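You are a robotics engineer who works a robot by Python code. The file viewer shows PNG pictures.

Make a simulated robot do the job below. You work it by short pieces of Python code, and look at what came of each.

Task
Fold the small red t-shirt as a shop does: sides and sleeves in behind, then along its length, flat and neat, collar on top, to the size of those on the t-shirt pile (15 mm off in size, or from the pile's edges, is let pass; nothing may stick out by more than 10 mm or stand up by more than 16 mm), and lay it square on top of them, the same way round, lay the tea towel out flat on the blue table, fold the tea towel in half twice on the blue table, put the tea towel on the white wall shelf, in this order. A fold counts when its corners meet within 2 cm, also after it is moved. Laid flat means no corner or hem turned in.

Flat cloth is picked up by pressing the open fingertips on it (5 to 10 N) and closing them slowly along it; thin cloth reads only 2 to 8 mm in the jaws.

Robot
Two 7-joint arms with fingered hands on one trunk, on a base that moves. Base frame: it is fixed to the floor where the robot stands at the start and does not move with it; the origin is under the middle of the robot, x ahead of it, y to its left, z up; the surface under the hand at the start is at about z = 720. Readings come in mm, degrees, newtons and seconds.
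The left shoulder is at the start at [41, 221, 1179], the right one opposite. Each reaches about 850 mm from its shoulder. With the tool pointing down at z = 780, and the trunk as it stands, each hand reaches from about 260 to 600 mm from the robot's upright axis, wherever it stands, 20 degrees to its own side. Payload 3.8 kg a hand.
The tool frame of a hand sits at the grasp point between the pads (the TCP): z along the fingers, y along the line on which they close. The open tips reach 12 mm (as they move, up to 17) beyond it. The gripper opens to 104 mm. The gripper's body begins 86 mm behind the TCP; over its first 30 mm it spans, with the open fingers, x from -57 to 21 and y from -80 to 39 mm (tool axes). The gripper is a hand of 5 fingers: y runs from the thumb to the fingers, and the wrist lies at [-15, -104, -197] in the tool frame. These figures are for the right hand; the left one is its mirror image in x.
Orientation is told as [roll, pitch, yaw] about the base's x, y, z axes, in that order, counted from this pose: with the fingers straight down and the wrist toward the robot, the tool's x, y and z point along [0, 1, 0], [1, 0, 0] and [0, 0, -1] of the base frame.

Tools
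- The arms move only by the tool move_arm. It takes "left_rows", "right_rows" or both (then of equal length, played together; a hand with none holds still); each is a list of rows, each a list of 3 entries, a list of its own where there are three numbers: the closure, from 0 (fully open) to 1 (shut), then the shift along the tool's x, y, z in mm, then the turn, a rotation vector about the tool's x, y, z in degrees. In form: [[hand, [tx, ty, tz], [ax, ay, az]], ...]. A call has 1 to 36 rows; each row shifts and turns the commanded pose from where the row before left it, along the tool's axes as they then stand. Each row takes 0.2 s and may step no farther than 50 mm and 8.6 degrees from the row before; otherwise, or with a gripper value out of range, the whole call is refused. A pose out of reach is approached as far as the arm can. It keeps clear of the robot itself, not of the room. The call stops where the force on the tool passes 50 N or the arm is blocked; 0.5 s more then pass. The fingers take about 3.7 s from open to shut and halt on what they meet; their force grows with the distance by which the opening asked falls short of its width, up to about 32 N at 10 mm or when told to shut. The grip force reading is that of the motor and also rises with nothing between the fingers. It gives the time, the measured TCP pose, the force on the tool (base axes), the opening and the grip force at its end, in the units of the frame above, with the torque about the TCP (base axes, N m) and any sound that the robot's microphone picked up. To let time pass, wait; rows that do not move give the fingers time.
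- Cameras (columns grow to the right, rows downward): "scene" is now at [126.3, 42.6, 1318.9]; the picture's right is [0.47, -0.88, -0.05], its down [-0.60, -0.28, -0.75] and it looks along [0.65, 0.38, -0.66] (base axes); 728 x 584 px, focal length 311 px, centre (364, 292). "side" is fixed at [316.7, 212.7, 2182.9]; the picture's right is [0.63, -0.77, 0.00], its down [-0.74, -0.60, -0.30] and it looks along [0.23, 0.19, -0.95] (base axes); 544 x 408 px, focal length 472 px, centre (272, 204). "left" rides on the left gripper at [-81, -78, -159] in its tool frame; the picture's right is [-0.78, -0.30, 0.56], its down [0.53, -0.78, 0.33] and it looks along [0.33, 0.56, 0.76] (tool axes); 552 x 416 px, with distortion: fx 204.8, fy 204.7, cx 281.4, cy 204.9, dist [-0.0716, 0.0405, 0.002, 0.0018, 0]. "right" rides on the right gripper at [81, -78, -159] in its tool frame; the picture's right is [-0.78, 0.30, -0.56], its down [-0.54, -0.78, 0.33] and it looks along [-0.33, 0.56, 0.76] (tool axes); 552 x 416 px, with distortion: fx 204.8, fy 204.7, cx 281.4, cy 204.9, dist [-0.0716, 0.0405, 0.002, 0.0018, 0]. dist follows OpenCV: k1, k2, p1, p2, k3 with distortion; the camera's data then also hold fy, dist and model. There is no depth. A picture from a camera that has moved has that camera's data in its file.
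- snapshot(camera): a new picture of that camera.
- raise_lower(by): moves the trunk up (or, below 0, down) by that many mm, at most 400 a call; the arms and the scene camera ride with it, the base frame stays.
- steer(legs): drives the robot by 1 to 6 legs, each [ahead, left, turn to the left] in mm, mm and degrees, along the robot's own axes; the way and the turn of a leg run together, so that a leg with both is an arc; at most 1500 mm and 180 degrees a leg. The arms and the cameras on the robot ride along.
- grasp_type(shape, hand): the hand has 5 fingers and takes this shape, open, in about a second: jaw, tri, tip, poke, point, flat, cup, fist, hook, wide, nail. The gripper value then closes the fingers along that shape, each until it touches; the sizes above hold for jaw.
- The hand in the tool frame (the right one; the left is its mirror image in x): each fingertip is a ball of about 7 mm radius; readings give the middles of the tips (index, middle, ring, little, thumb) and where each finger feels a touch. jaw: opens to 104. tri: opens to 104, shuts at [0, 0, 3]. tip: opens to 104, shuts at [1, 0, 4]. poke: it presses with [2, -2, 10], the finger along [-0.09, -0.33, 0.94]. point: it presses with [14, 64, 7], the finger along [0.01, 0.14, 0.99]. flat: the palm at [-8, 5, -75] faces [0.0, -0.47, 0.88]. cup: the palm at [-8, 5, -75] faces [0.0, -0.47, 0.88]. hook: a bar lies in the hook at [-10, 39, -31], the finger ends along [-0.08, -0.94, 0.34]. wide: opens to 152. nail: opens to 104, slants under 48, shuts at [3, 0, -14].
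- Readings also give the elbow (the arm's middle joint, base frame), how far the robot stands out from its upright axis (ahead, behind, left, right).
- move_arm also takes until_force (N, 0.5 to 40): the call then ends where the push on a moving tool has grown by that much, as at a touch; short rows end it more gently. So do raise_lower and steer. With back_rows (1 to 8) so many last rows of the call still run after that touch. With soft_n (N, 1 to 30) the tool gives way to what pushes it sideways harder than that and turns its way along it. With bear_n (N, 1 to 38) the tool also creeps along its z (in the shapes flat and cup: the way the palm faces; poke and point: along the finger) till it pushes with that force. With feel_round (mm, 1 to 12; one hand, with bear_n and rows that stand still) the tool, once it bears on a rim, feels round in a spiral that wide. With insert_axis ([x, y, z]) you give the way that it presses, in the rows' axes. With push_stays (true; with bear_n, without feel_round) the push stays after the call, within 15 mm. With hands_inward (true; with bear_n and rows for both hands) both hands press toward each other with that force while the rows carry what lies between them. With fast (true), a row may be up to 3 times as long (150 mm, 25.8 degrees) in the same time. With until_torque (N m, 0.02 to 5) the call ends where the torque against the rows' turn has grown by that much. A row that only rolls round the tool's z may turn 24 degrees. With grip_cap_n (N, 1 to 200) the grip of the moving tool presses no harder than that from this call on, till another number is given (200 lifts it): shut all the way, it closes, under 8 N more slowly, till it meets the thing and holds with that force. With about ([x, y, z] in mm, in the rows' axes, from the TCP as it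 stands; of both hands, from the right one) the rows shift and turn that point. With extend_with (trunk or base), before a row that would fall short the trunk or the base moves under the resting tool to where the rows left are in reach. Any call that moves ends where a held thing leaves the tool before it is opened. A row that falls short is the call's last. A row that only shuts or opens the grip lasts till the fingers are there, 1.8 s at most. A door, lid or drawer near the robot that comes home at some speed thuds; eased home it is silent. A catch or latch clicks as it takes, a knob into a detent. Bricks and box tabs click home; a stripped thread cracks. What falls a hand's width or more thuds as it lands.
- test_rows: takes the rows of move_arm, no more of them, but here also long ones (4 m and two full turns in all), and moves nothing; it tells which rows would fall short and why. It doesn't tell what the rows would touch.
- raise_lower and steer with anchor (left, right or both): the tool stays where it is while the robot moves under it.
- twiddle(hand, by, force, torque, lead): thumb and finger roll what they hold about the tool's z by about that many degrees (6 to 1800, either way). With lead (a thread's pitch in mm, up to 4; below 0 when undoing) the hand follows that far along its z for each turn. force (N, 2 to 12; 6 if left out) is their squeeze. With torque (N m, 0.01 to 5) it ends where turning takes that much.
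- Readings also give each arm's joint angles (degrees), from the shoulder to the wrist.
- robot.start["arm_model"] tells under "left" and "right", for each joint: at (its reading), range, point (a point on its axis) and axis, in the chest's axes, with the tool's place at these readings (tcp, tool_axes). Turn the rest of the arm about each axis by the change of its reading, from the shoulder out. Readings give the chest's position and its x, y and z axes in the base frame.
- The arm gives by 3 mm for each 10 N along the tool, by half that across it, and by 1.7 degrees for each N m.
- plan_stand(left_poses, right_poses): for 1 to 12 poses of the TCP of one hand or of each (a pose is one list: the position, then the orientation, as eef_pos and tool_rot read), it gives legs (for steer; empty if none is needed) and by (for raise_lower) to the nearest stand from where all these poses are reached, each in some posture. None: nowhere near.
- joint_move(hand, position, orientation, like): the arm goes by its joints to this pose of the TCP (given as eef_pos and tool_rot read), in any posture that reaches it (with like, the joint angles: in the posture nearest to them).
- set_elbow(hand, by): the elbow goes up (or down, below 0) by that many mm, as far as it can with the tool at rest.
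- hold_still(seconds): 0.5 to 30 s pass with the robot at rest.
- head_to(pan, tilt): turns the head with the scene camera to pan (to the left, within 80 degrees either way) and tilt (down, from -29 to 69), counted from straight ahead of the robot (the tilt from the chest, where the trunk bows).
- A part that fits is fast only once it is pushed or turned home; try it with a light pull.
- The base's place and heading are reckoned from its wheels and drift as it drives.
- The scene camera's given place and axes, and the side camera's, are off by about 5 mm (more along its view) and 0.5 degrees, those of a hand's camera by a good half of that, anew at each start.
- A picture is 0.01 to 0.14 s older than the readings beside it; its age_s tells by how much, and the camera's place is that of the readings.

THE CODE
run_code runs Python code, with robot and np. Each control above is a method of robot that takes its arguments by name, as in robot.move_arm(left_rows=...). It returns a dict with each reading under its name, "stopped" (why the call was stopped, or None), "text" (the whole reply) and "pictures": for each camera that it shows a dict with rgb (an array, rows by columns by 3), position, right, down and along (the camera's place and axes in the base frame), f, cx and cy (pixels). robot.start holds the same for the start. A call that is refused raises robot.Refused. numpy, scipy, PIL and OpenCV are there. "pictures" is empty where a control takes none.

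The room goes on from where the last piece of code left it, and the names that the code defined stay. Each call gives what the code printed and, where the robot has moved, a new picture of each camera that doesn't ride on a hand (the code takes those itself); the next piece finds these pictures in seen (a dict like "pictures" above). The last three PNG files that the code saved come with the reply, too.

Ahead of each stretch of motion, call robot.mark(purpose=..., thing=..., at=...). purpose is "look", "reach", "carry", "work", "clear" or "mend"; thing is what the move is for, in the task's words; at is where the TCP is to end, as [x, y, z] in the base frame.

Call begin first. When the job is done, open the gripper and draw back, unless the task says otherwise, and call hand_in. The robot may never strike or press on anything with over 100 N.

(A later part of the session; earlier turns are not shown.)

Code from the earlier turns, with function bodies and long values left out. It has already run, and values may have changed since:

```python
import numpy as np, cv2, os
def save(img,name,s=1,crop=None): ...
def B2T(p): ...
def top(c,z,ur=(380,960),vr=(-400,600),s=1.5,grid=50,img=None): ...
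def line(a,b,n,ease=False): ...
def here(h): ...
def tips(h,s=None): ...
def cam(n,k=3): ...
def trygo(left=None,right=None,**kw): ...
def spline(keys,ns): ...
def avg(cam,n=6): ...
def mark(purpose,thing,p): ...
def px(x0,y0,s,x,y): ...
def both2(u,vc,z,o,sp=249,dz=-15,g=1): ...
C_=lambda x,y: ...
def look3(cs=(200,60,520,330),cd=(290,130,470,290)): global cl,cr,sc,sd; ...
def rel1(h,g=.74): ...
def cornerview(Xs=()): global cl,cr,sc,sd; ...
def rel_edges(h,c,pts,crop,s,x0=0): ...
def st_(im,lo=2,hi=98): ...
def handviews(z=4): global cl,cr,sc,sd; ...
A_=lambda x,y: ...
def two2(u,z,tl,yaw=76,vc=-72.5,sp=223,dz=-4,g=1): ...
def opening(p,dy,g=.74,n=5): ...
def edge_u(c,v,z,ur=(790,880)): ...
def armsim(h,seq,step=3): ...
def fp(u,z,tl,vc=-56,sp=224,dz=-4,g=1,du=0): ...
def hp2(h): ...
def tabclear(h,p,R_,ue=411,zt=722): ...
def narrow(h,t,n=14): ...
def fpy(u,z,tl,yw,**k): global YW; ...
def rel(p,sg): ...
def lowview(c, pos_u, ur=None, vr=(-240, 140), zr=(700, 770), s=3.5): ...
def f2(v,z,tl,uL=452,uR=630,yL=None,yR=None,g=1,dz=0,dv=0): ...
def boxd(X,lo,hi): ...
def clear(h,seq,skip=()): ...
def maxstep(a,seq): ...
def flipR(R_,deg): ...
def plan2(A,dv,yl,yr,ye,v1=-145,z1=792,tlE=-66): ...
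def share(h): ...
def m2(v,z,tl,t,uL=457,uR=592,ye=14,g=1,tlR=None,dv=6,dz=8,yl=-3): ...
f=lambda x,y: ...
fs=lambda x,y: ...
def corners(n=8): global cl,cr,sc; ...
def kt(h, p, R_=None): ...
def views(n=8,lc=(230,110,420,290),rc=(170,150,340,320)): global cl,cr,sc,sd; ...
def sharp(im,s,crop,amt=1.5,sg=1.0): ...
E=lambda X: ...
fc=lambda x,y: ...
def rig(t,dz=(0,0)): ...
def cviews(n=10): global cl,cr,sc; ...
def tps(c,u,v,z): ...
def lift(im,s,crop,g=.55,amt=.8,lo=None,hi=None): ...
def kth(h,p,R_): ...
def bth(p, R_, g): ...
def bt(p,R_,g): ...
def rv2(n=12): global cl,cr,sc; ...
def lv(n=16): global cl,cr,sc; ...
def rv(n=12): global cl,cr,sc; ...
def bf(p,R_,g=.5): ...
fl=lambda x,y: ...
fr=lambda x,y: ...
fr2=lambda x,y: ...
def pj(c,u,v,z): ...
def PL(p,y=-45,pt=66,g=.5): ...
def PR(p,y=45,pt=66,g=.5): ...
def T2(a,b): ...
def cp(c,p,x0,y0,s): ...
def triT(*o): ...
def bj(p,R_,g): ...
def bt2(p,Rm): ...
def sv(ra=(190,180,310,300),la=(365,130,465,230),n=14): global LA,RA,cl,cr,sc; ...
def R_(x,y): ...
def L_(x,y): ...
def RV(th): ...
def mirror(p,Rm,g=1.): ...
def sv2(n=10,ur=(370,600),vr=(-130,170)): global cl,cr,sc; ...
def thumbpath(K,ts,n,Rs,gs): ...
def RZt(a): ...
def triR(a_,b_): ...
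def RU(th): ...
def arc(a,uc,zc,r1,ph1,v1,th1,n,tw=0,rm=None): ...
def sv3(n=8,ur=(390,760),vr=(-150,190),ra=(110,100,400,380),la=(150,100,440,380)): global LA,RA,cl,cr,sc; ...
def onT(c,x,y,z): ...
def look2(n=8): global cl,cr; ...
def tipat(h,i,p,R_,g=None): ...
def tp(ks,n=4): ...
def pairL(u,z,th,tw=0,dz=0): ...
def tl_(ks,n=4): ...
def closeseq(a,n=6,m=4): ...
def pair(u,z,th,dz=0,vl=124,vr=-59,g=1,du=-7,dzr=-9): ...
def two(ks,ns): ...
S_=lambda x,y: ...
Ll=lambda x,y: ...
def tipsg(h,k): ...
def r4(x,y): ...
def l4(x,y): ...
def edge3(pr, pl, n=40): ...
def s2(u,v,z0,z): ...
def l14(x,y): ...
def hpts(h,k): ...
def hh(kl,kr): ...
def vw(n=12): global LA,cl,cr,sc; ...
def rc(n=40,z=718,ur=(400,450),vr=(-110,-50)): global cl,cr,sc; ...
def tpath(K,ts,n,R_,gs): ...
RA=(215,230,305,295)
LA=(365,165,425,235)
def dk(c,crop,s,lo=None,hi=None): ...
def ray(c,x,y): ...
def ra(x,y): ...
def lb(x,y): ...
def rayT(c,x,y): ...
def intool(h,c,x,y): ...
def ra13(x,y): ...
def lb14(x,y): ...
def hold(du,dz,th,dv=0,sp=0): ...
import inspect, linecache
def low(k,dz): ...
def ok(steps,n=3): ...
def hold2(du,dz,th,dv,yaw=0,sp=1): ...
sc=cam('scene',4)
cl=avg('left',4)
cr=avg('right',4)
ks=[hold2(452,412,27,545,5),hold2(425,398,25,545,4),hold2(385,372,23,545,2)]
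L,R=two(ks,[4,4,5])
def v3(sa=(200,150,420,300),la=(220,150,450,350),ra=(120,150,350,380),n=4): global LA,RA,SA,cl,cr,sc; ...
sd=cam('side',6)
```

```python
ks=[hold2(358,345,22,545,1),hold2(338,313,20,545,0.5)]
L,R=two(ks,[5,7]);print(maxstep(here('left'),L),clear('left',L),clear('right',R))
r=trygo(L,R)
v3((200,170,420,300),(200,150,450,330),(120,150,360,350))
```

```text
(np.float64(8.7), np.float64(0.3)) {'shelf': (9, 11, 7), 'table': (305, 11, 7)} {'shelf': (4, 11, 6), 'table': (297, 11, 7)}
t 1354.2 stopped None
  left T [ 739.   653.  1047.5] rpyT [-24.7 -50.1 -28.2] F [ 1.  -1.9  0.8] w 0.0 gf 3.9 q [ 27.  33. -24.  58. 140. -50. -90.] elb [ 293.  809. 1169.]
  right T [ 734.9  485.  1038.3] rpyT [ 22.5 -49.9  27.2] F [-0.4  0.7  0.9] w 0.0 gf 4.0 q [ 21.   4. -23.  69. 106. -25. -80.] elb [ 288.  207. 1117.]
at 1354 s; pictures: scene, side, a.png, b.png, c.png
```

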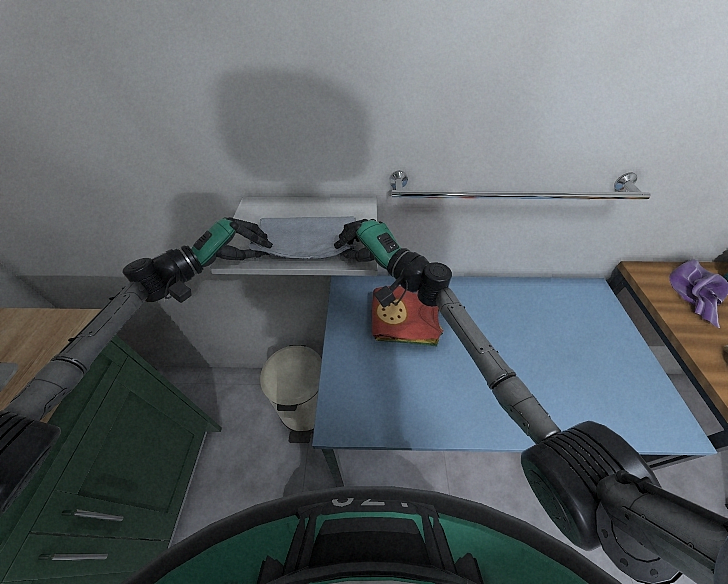

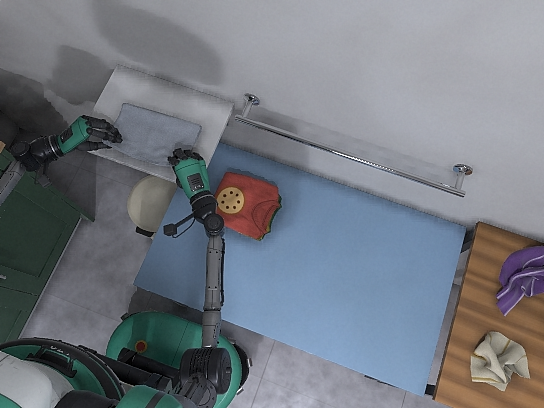

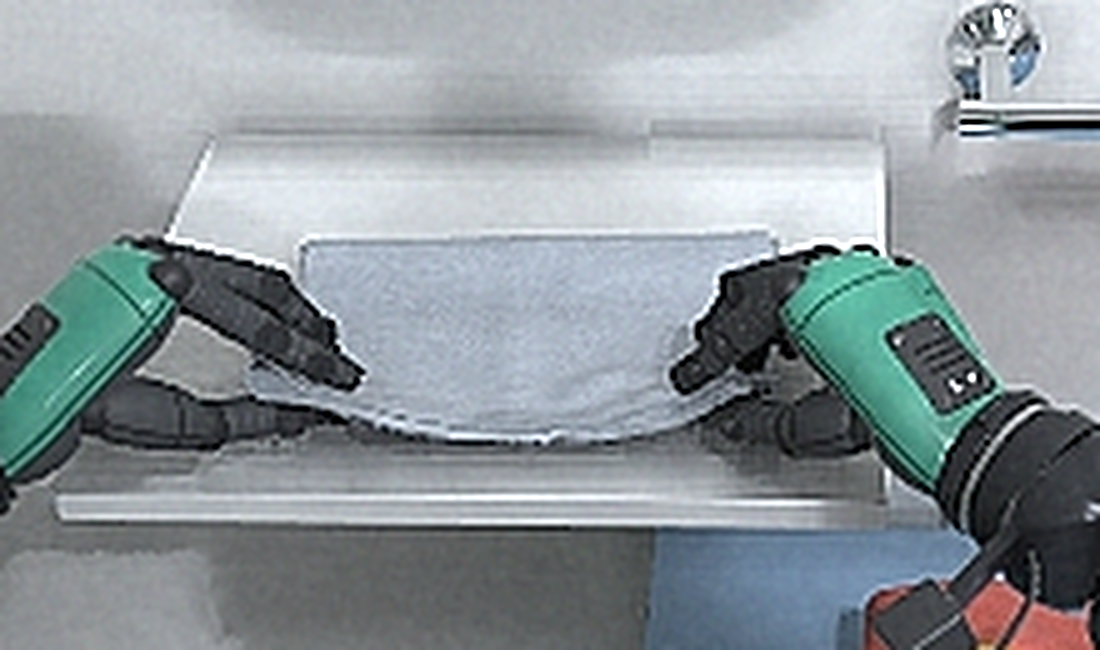

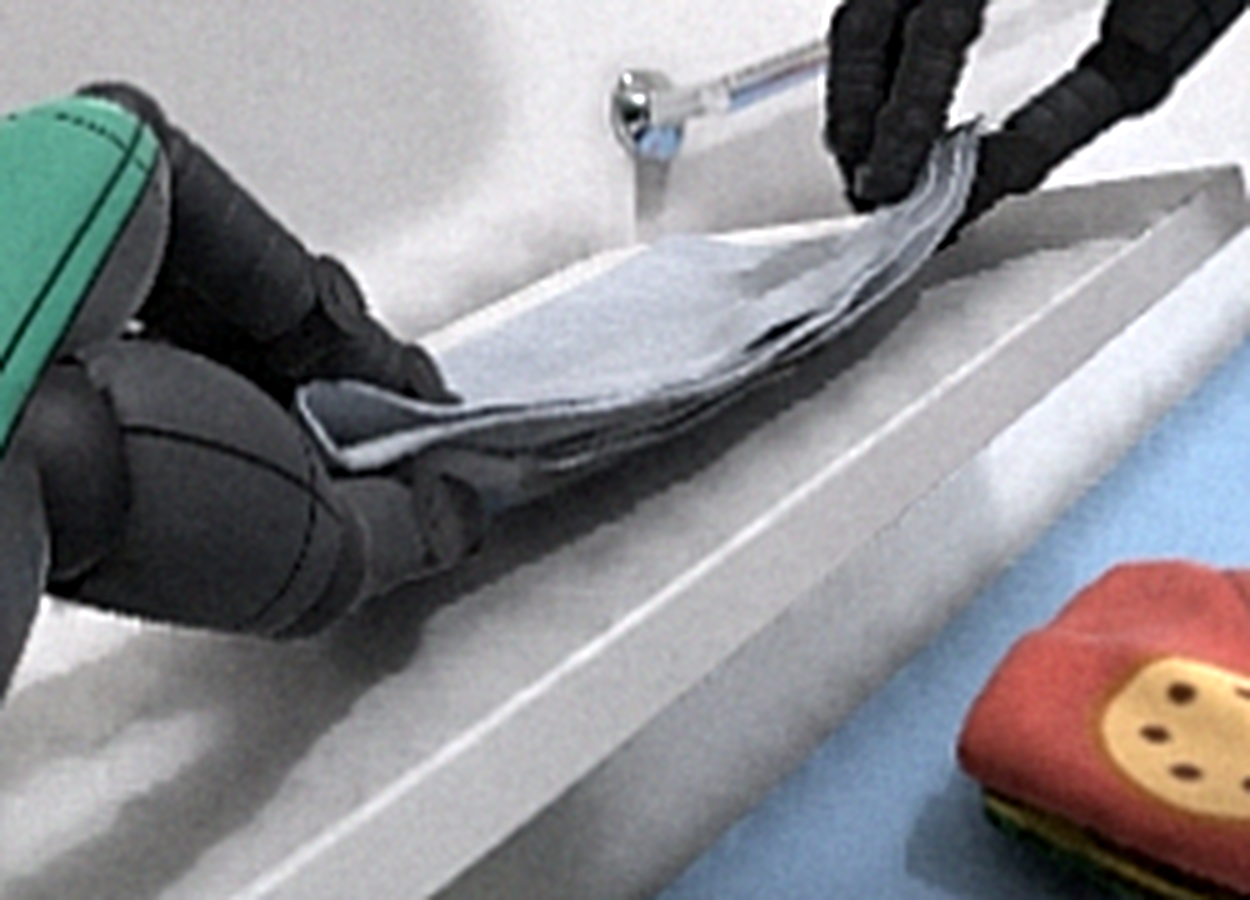

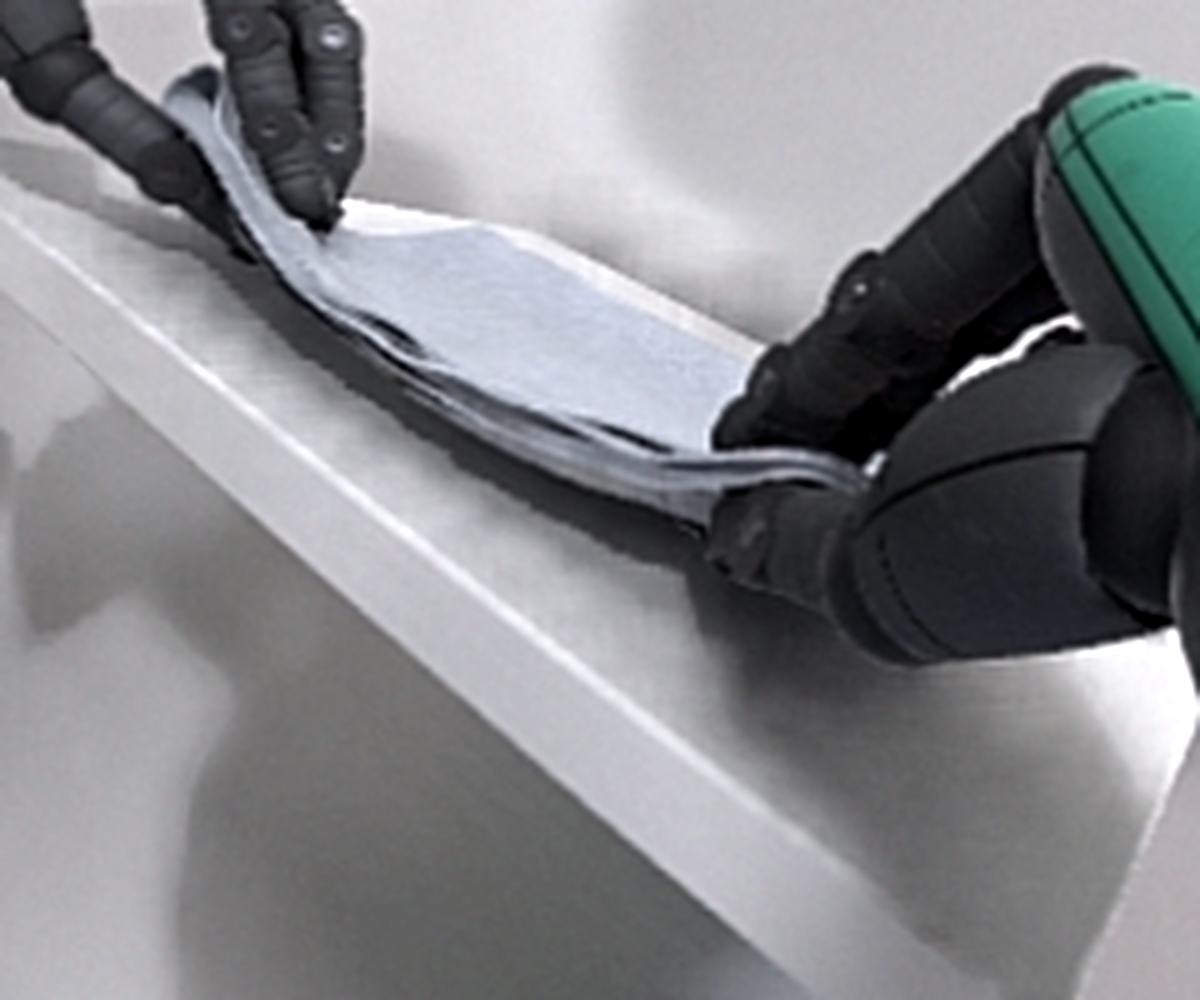

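```python
ids=sorted([int(k[4:]) for k in linecache.cache if k.startswith('code') and k[4:].isdigit()])
hits=[i for i in ids if 'release(' in ''.join(linecache.cache['code%d'%i][2]) and i<600]
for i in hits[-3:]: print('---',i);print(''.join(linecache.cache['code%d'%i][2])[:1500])
print([ (j['range']) for j in robot.start['arm_model']['left']['joints']] if 'joints' in robot.start['arm_model']['left'] else robot.start['arm_model']['left'])
sd=cam('side',6);save(lift(top(sd,1024,(680,980),(390,790),3,50),1,(0,0,1200,900),1,.5),'a.png')
print(tips('left').round(1),tips('right').round(1))
```

```text
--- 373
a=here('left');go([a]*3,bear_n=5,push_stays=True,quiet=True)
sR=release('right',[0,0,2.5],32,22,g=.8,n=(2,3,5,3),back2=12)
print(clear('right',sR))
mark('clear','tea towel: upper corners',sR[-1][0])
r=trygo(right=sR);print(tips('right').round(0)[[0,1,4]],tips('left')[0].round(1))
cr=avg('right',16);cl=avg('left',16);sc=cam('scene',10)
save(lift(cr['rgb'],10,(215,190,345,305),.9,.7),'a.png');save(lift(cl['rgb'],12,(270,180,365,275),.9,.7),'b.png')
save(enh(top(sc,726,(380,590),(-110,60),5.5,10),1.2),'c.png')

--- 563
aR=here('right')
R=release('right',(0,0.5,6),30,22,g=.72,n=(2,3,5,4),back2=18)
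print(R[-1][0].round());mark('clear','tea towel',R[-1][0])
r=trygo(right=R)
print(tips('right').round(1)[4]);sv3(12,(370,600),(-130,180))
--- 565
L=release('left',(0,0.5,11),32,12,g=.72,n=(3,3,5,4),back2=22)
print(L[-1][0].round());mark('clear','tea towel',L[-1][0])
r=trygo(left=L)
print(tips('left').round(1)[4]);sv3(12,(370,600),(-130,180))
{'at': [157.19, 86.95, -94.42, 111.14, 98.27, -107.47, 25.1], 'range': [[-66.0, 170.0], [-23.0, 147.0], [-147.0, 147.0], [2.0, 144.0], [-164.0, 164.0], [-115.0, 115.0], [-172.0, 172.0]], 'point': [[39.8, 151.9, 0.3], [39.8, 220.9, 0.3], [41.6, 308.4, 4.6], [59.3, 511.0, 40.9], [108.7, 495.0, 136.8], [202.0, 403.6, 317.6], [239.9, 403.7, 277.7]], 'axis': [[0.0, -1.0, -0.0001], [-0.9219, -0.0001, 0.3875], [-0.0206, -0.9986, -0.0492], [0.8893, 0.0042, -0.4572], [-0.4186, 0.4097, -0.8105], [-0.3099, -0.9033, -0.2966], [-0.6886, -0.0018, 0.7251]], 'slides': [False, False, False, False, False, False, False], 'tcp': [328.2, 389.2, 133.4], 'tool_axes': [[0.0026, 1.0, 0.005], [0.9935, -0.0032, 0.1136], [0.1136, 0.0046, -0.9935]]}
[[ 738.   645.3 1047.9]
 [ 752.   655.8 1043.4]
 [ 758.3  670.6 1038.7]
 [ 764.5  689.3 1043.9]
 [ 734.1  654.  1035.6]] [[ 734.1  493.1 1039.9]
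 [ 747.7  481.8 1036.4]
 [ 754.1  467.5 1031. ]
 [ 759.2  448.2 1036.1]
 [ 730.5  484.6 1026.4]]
at 1354 s; pictures: a.png
```

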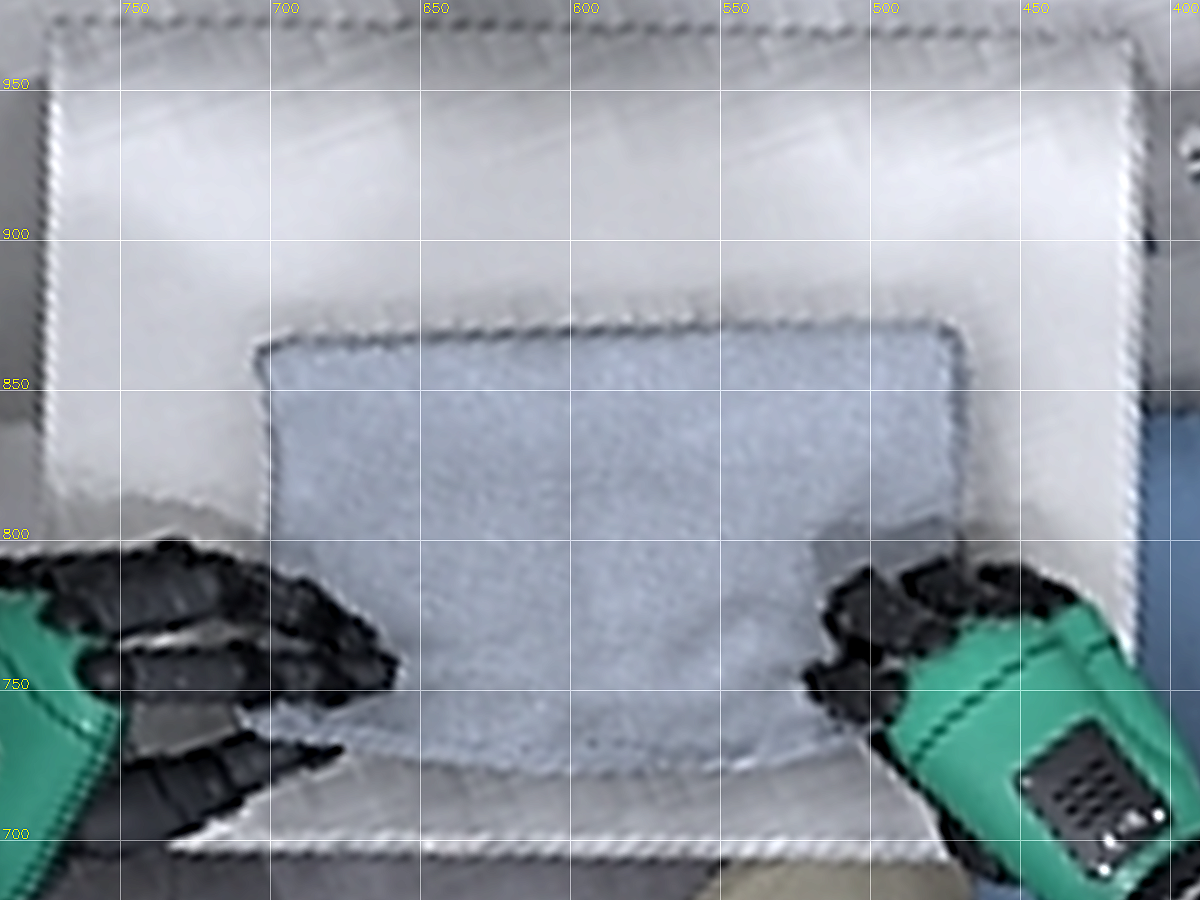

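```python
def release2(h,d0,dback,dend,g=.72,n=(2,3,5,4),Rend=None):
    a=here(h);p=a[0]+np.array(d0,float);R_=a[1];y=R_[:,1]
    w=104*(1-g);k1=(p,R_,1);k2=(p+y*(w/2-2),R_,g);k3=(k2[0]+dback,R_,g);k4=(k3[0]+dend,R_ if Rend is None else Rend,g)
    return line(a,k1,n[0],True)+[(k1[0]*(1-t)+k2[0]*t,R_,round(1-(1-g)*t,3)) for t in (np.arange(1,n[1]+1)/n[1])]+spline([k2,k3,k4],n[2:])
R=release2('right',(0,0,-2),np.array([-32,2,0.]),np.array([-12,-6,30.]))
print(R[-1][0].round(),clear('right',R));mark('clear','tea towel',R[-1][0])
r=trygo(right=R)
v3((200,170,420,300),(200,150,450,330),(150,150,370,340),8)
```

```text
[ 698.  485. 1076.] {'shelf': (1, 1, 6), 'table': (294, 1, 7)}
t 1357.5 stopped None
  left T [ 739.   652.8 1047.3] rpyT [-24.7 -50.  -28.2] F [ 1.  -1.6  0.7] w 0.0 gf 4.4 q [ 27.  33. -24.  58. 140. -50. -90.] elb [ 293.  809. 1169.]
  right T [ 698.2  484.7 1075.4] rpyT [ 22.2 -50.   27.2] F [-0.8  0.1  0.3] w 28.1 gf 0.1 q [ 19.  16. -34.  86.  97. -14. -59.] elb [ 272.  150. 1118.]
at 1357 s; pictures: scene, side, a.png, b.png, c.png
```

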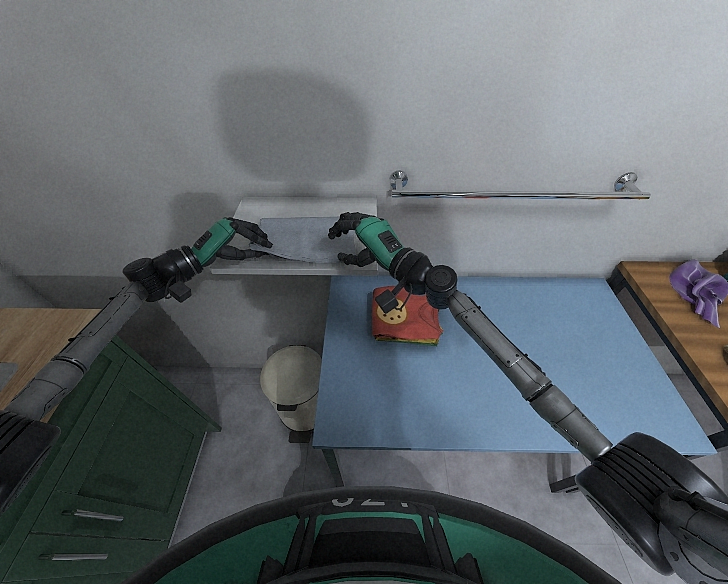

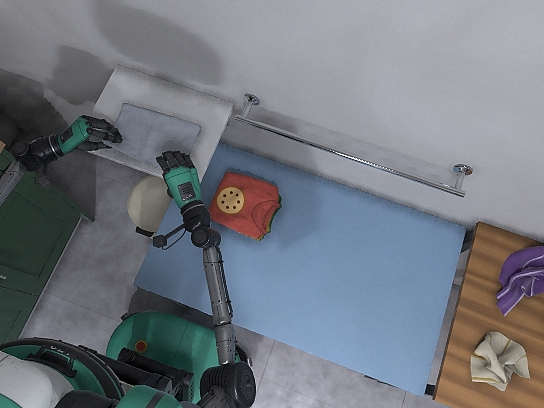

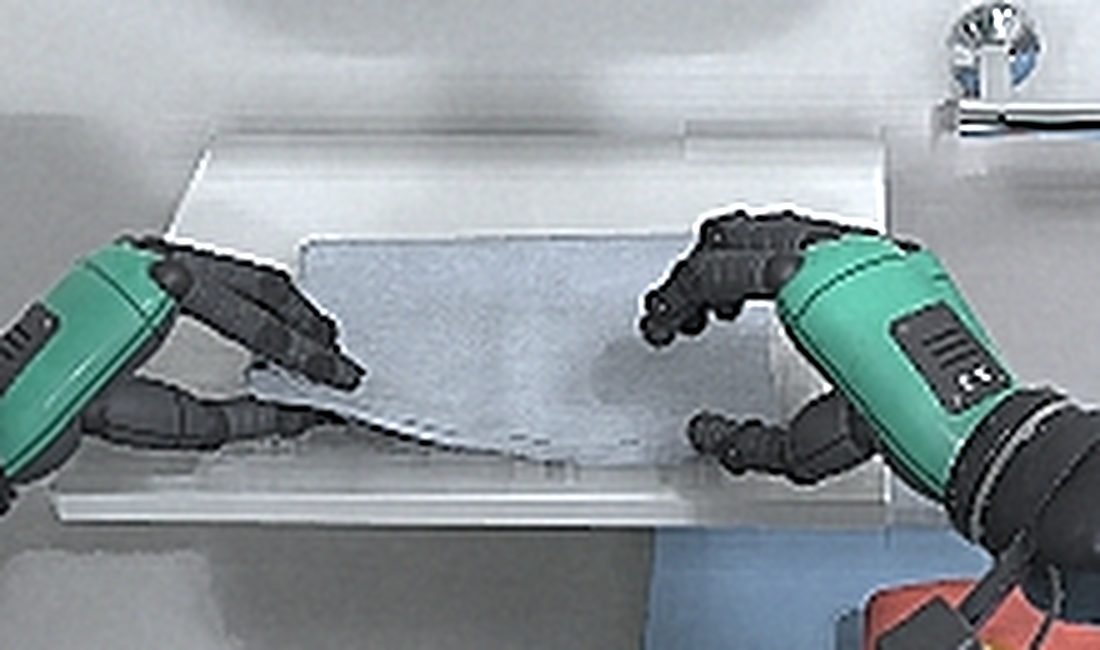

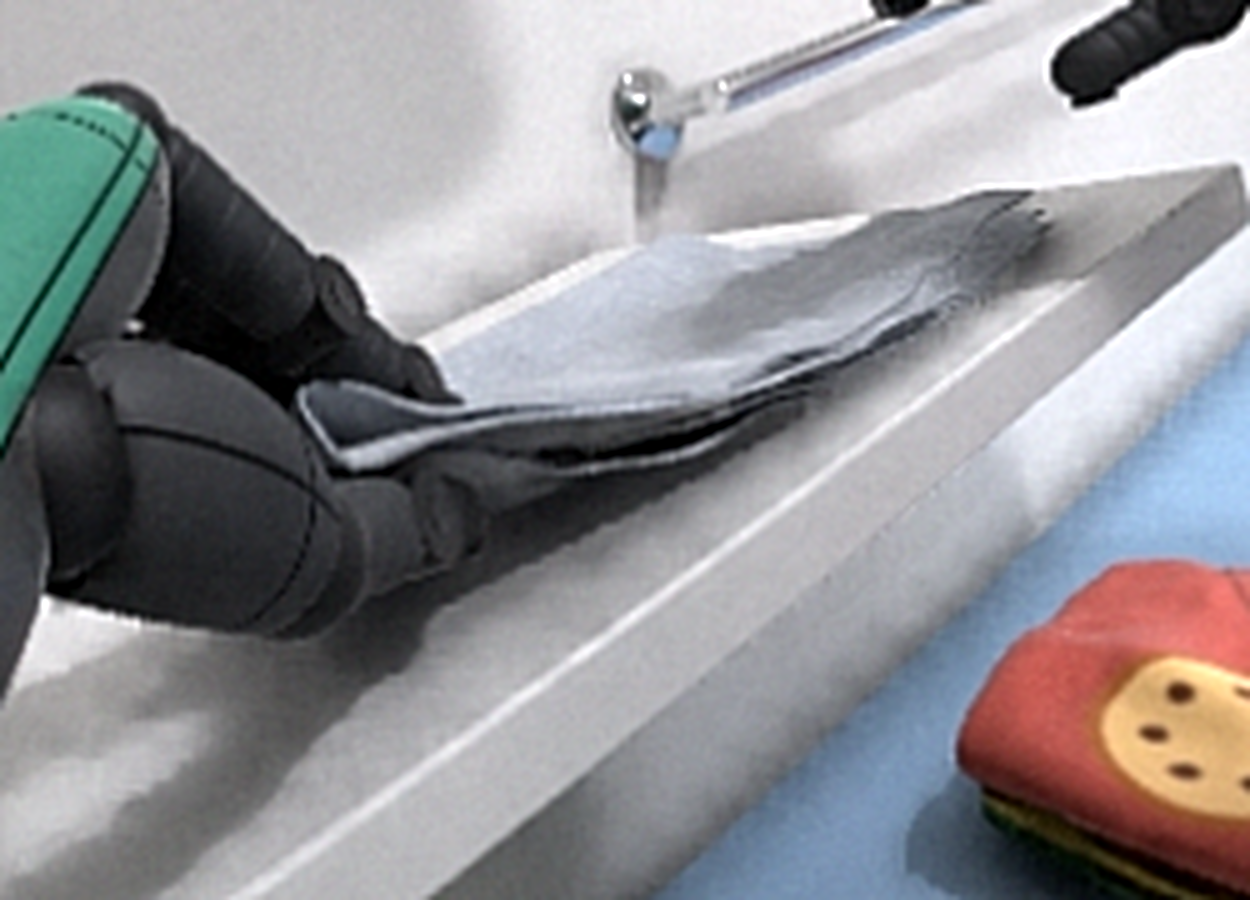

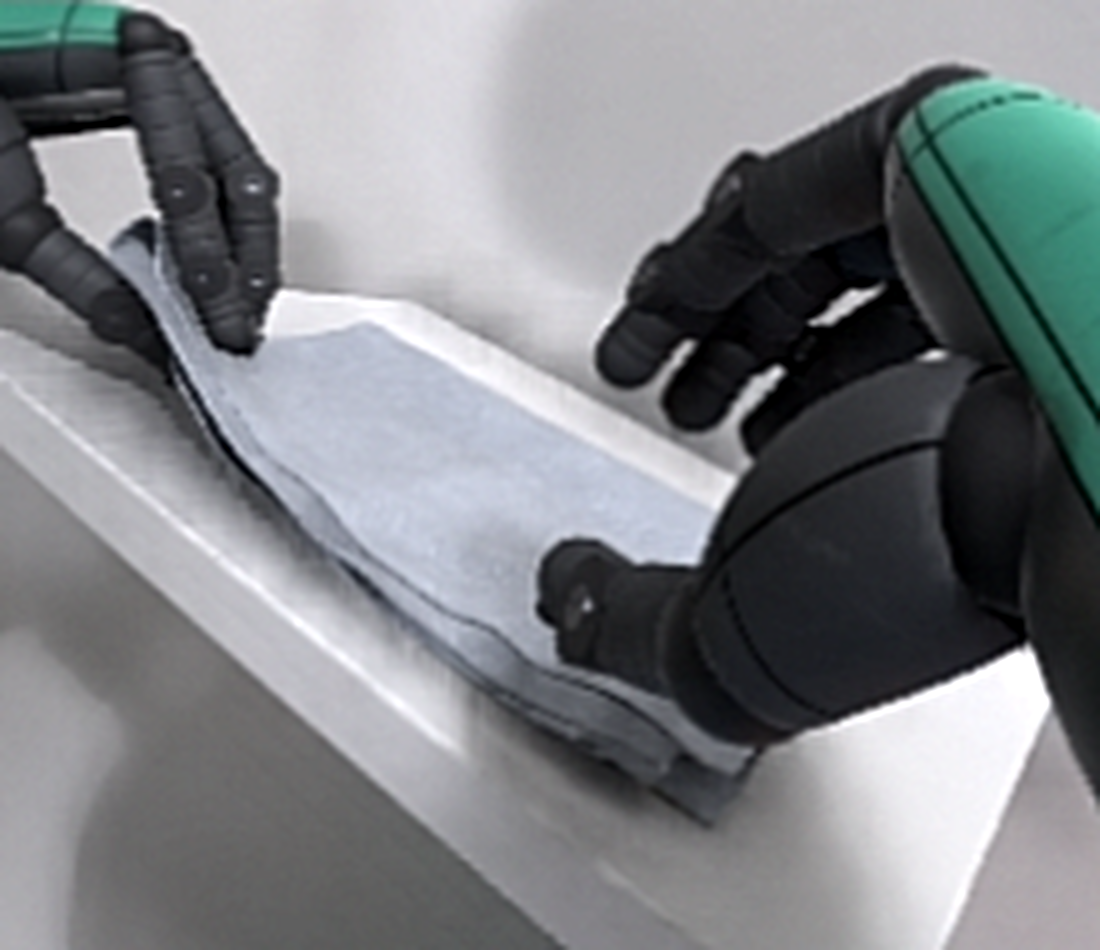

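```python
cr=avg('right',20);cl=avg('left',20)
save(lift(cr['rgb'],14,(240,265,320,330),1,.8),'a.png');save(lift(cl['rgb'],16,(360,170,430,220),1,.8),'b.png')
im=top(cr,1024,(695,790),(425,530),10,10);save(lift(im,1,(0,0,im.shape[1],im.shape[0]),1,0),'c.png')
print(B2T(cr['position']),B2T(cl['position']))
```

```text
[ 525.76624016  411.34724869 1130.1       ] [ 570.92212383  734.71186668 1102.3       ]
at 1357 s; pictures: a.png, b.png, c.png
```

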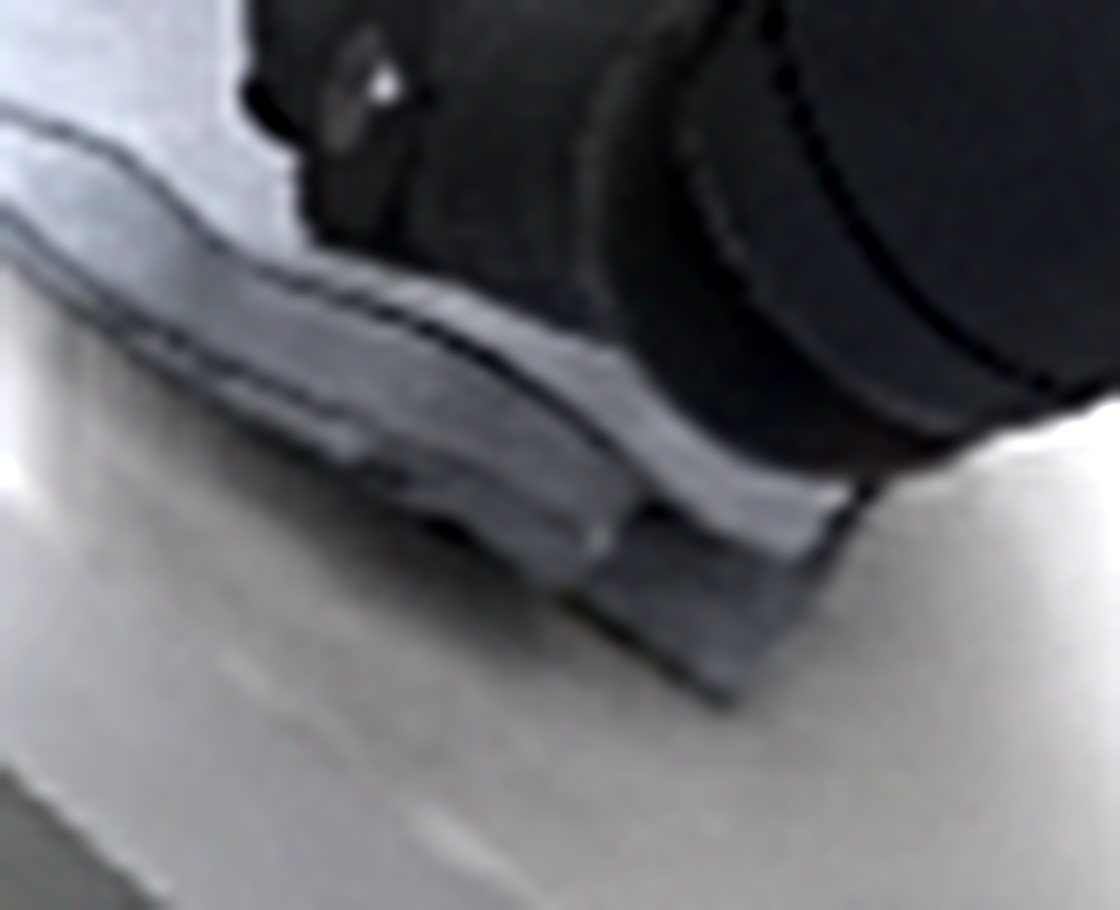

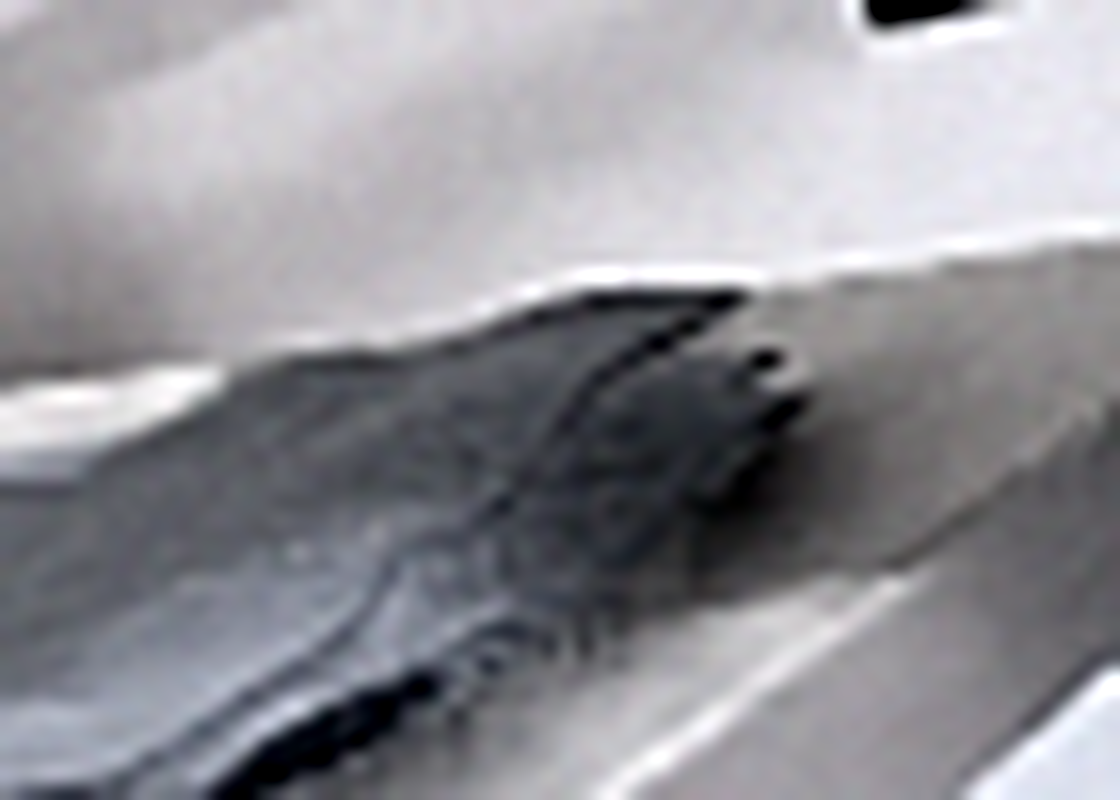

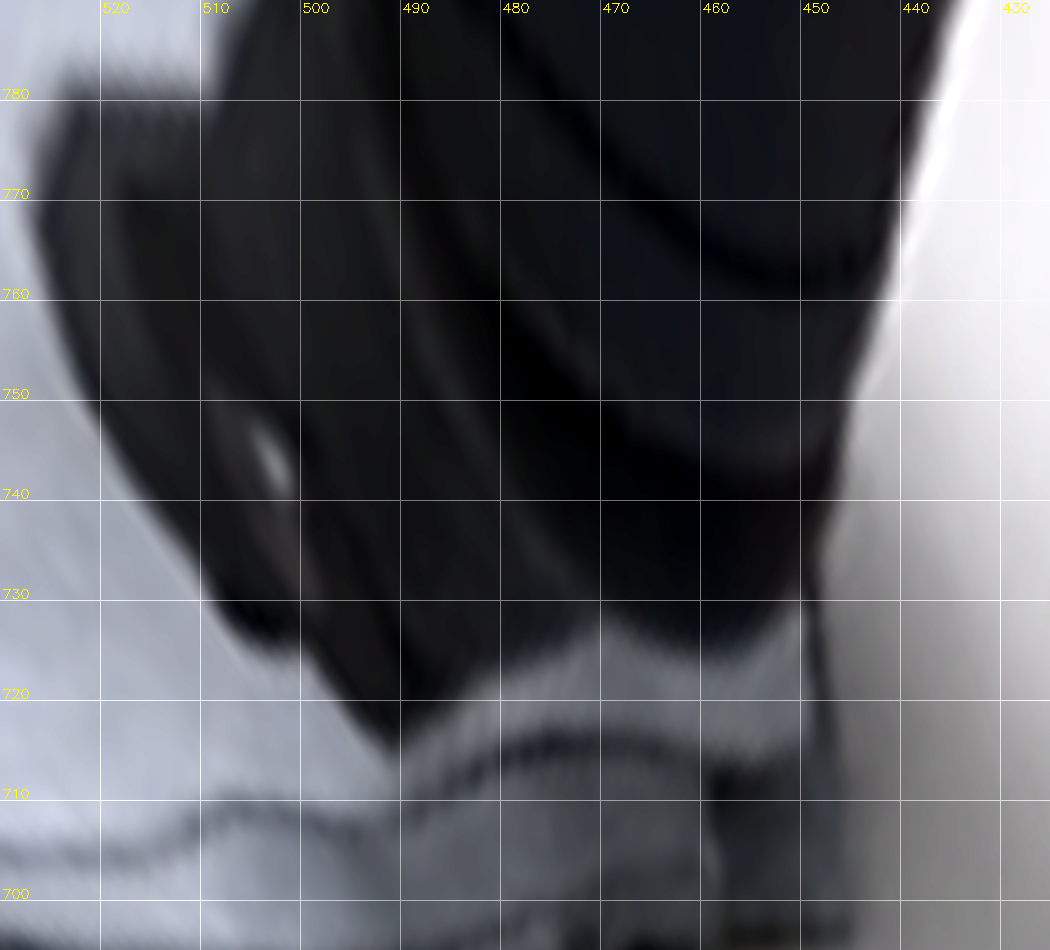

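```python
L=release2('left',(0,0,-3),np.array([-30,14,0.]),np.array([-14,12,36.]))
print(L[-1][0].round(),clear('left',L));mark('clear','tea towel',L[-1][0])
r=trygo(left=L)
v3((200,170,420,300),(200,170,450,350),(150,150,370,340),10)
```

```text
[ 702.  675. 1090.] {'shelf': (6, 1, 7), 'table': (302, 1, 7)}
t 1360.7 stopped None
  left T [ 701.9  674.4 1090.2] rpyT [-24.7 -50.  -28.3] F [ 1.  -1.7  0.7] w 29.6 gf 0.1 q [ 18.  42. -18.  75. 140. -45. -82.] elb [ 246.  848. 1176.]
  right T [ 698.3  484.7 1075.7] rpyT [ 22.3 -50.   27.2] F [-0.7  0.   0.5] w 28.1 gf 0.0 q [ 19.  16. -34.  86.  97. -14. -59.] elb [ 272.  151. 1118.]
at 1361 s; pictures: scene, side, a.png, b.png, c.png
```

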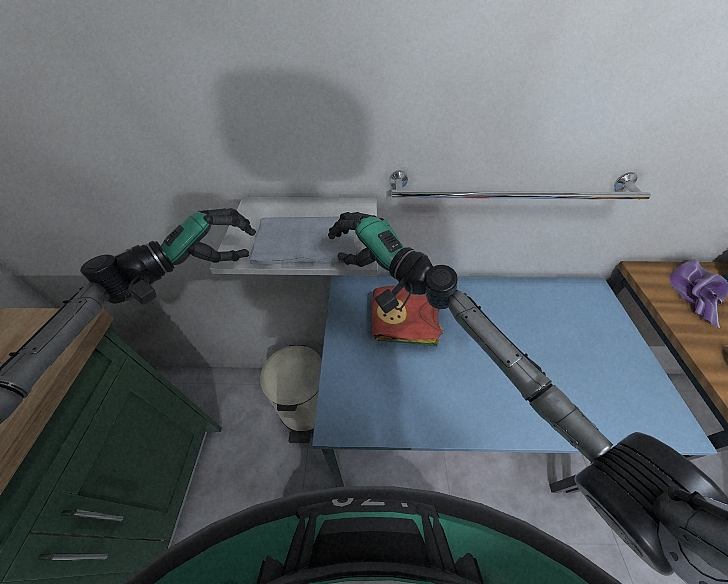

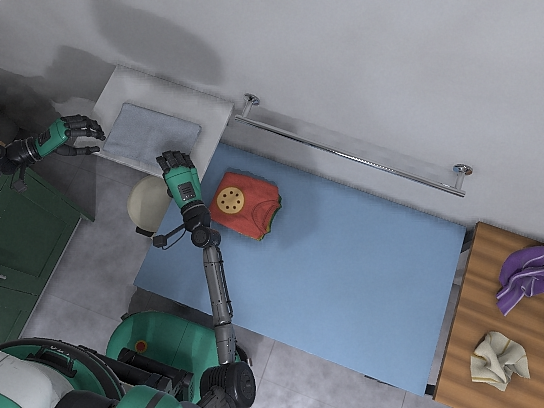

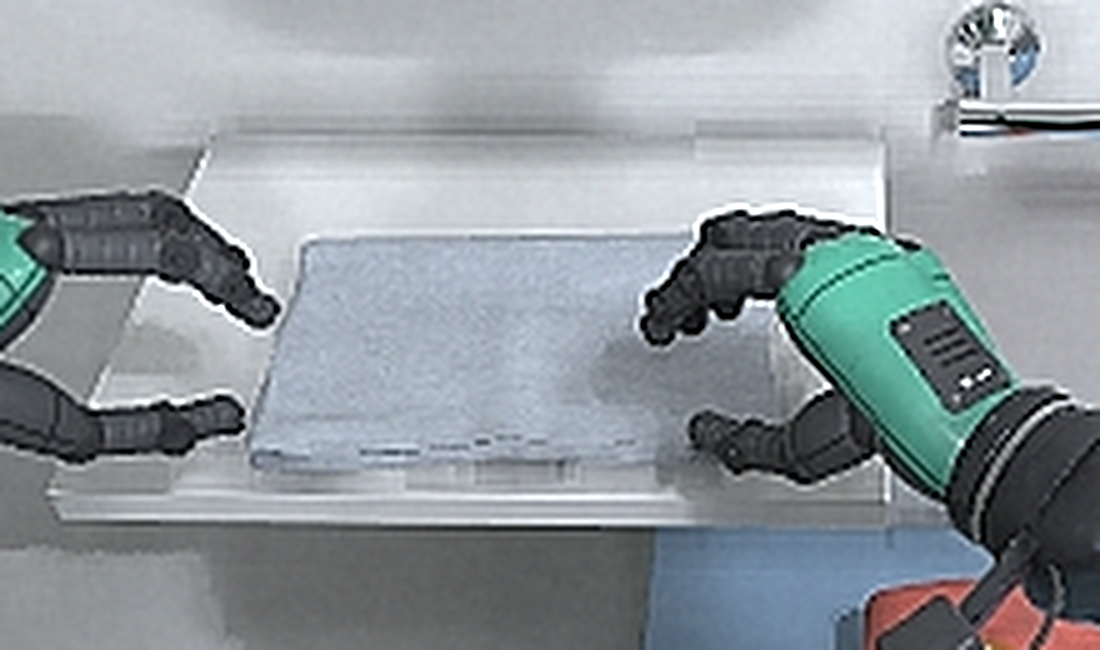

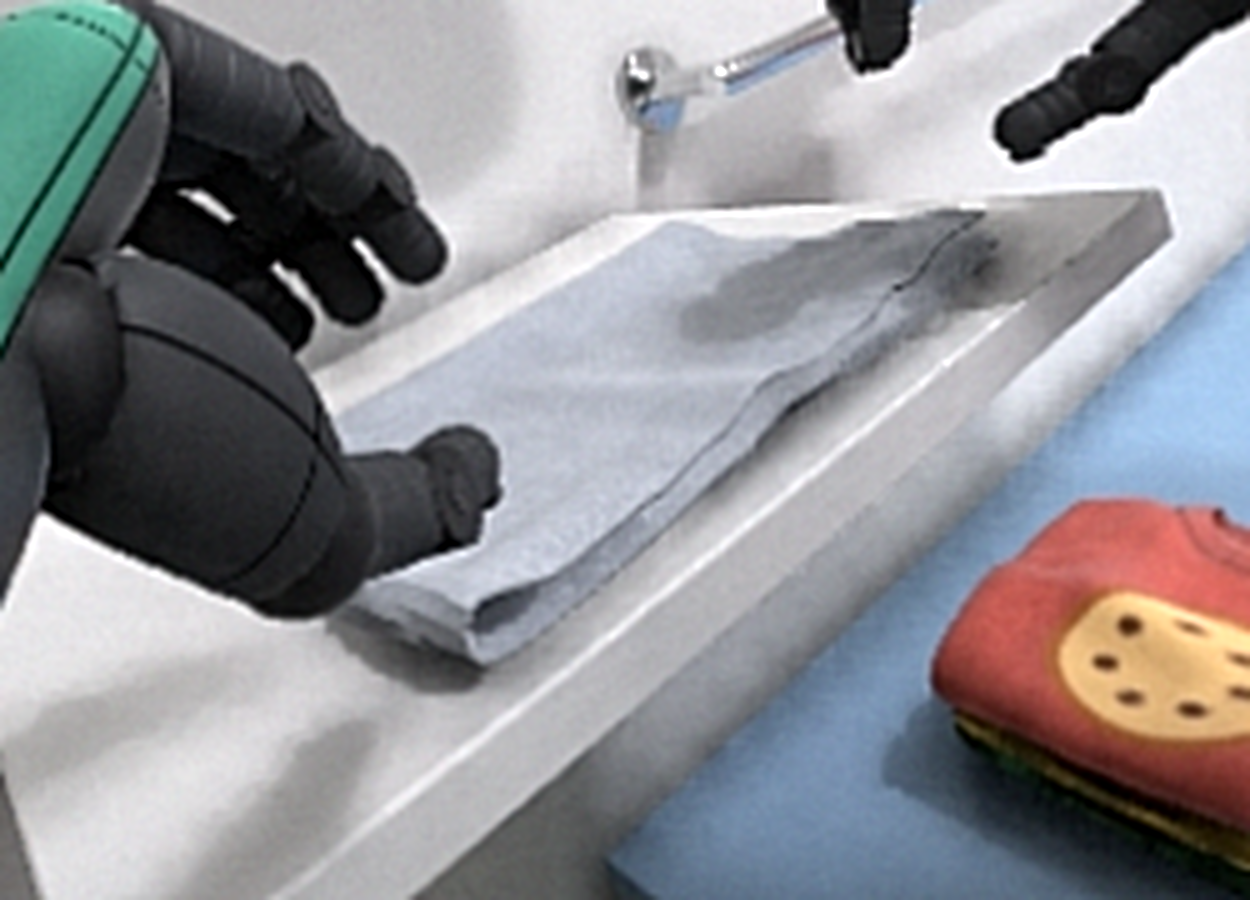

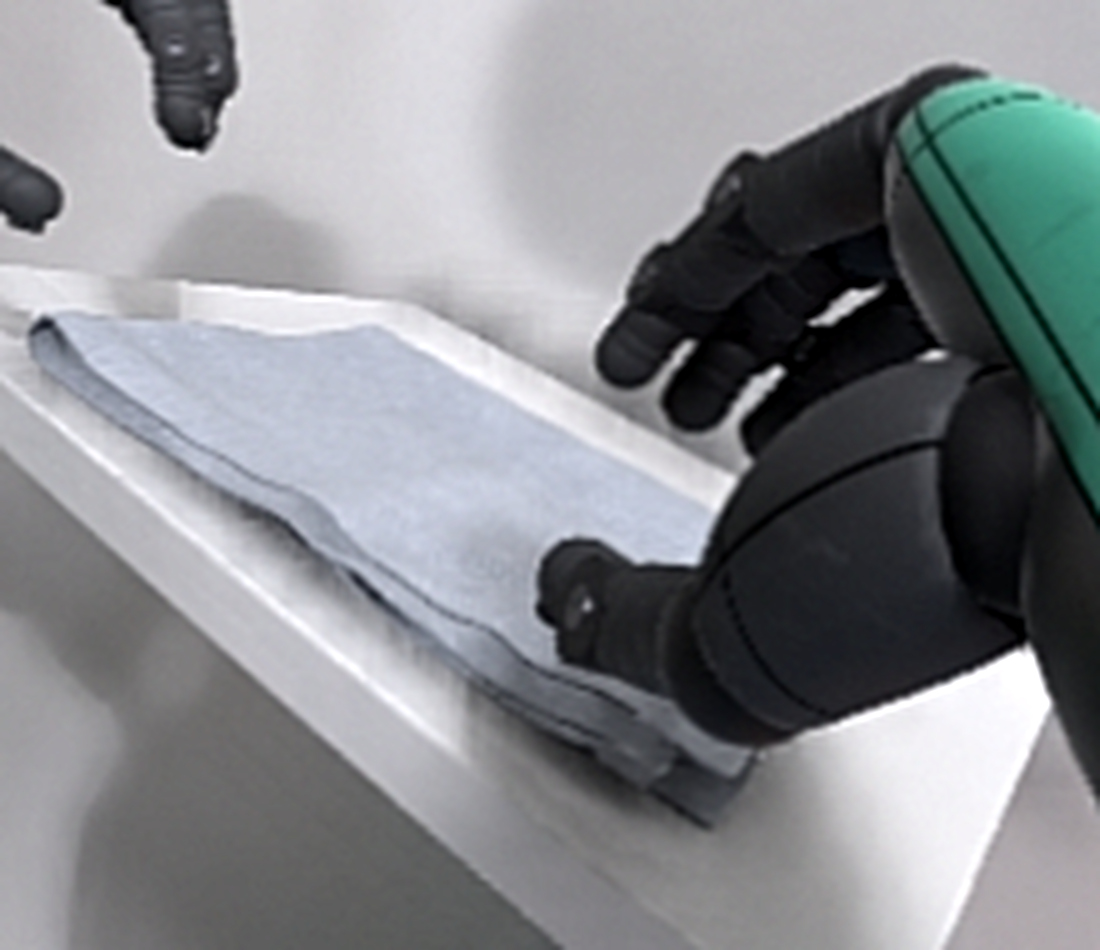

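```python
cr=avg('right',24);cl=avg('left',24);sc=cam('scene',12)
save(lift(cr['rgb'],18,(255,275,315,325),1,.8),'a.png');save(lift(cl['rgb'],18,(360,200,415,240),1,.8),'b.png');save(lift(cl['rgb'],16,(255,265,330,320),1,.8),'c.png')
print(B2T(cr['position']),B2T(cl['position']))
for z in (1012,1015,1018):
    print(z,[onT(cr,*px(150,150,5,*p),z).tolist() for p in ((100,455),(300,625),(465,760),(945,945),(1050,710))])
    print(z,[onT(cl,*px(200,170,5,*p),z).tolist() for p in ((275,898),(600,633),(1000,310),(1150,190),(620,215))])
```

```text
[ 525.8857462   411.09089287 1130.3       ] [ 533.77487756  756.32510556 1144.9       ]
1012 [[689.7, 615.8, 1012.0], [687.5, 537.8, 1012.0], [686.7, 489.7, 1012.0], [730.3, 401.7, 1012.0], [884.9, 396.8, 1012.0]]
1012 [[713.5, 734.2, 1012.0], [715.7, 649.6, 1012.0], [715.2, 477.8, 1012.0], [713.5, 375.6, 1012.0], [1012.1, 361.1, 1012.0]]
1015 [[685.5, 610.7, 1015.0], [683.4, 534.6, 1015.0], [682.6, 487.7, 1015.0], [725.1, 402.0, 1015.0], [875.8, 397.2, 1015.0]]
1015 [[709.4, 734.7, 1015.0], [711.6, 652.0, 1015.0], [711.1, 484.1, 1015.0], [709.5, 384.1, 1015.0], [1001.3, 370.0, 1015.0]]
1018 [[681.3, 605.5, 1018.0], [679.3, 531.3, 1018.0], [678.5, 485.7, 1018.0], [719.9, 402.2, 1018.0], [866.6, 397.5, 1018.0]]
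1018 [[705.4, 735.2, 1018.0], [707.5, 654.4, 1018.0], [707.0, 490.4, 1018.0], [705.4, 392.7, 1018.0], [990.5, 379.0, 1018.0]]
at 1361 s; pictures: a.png, b.png, c.png
```

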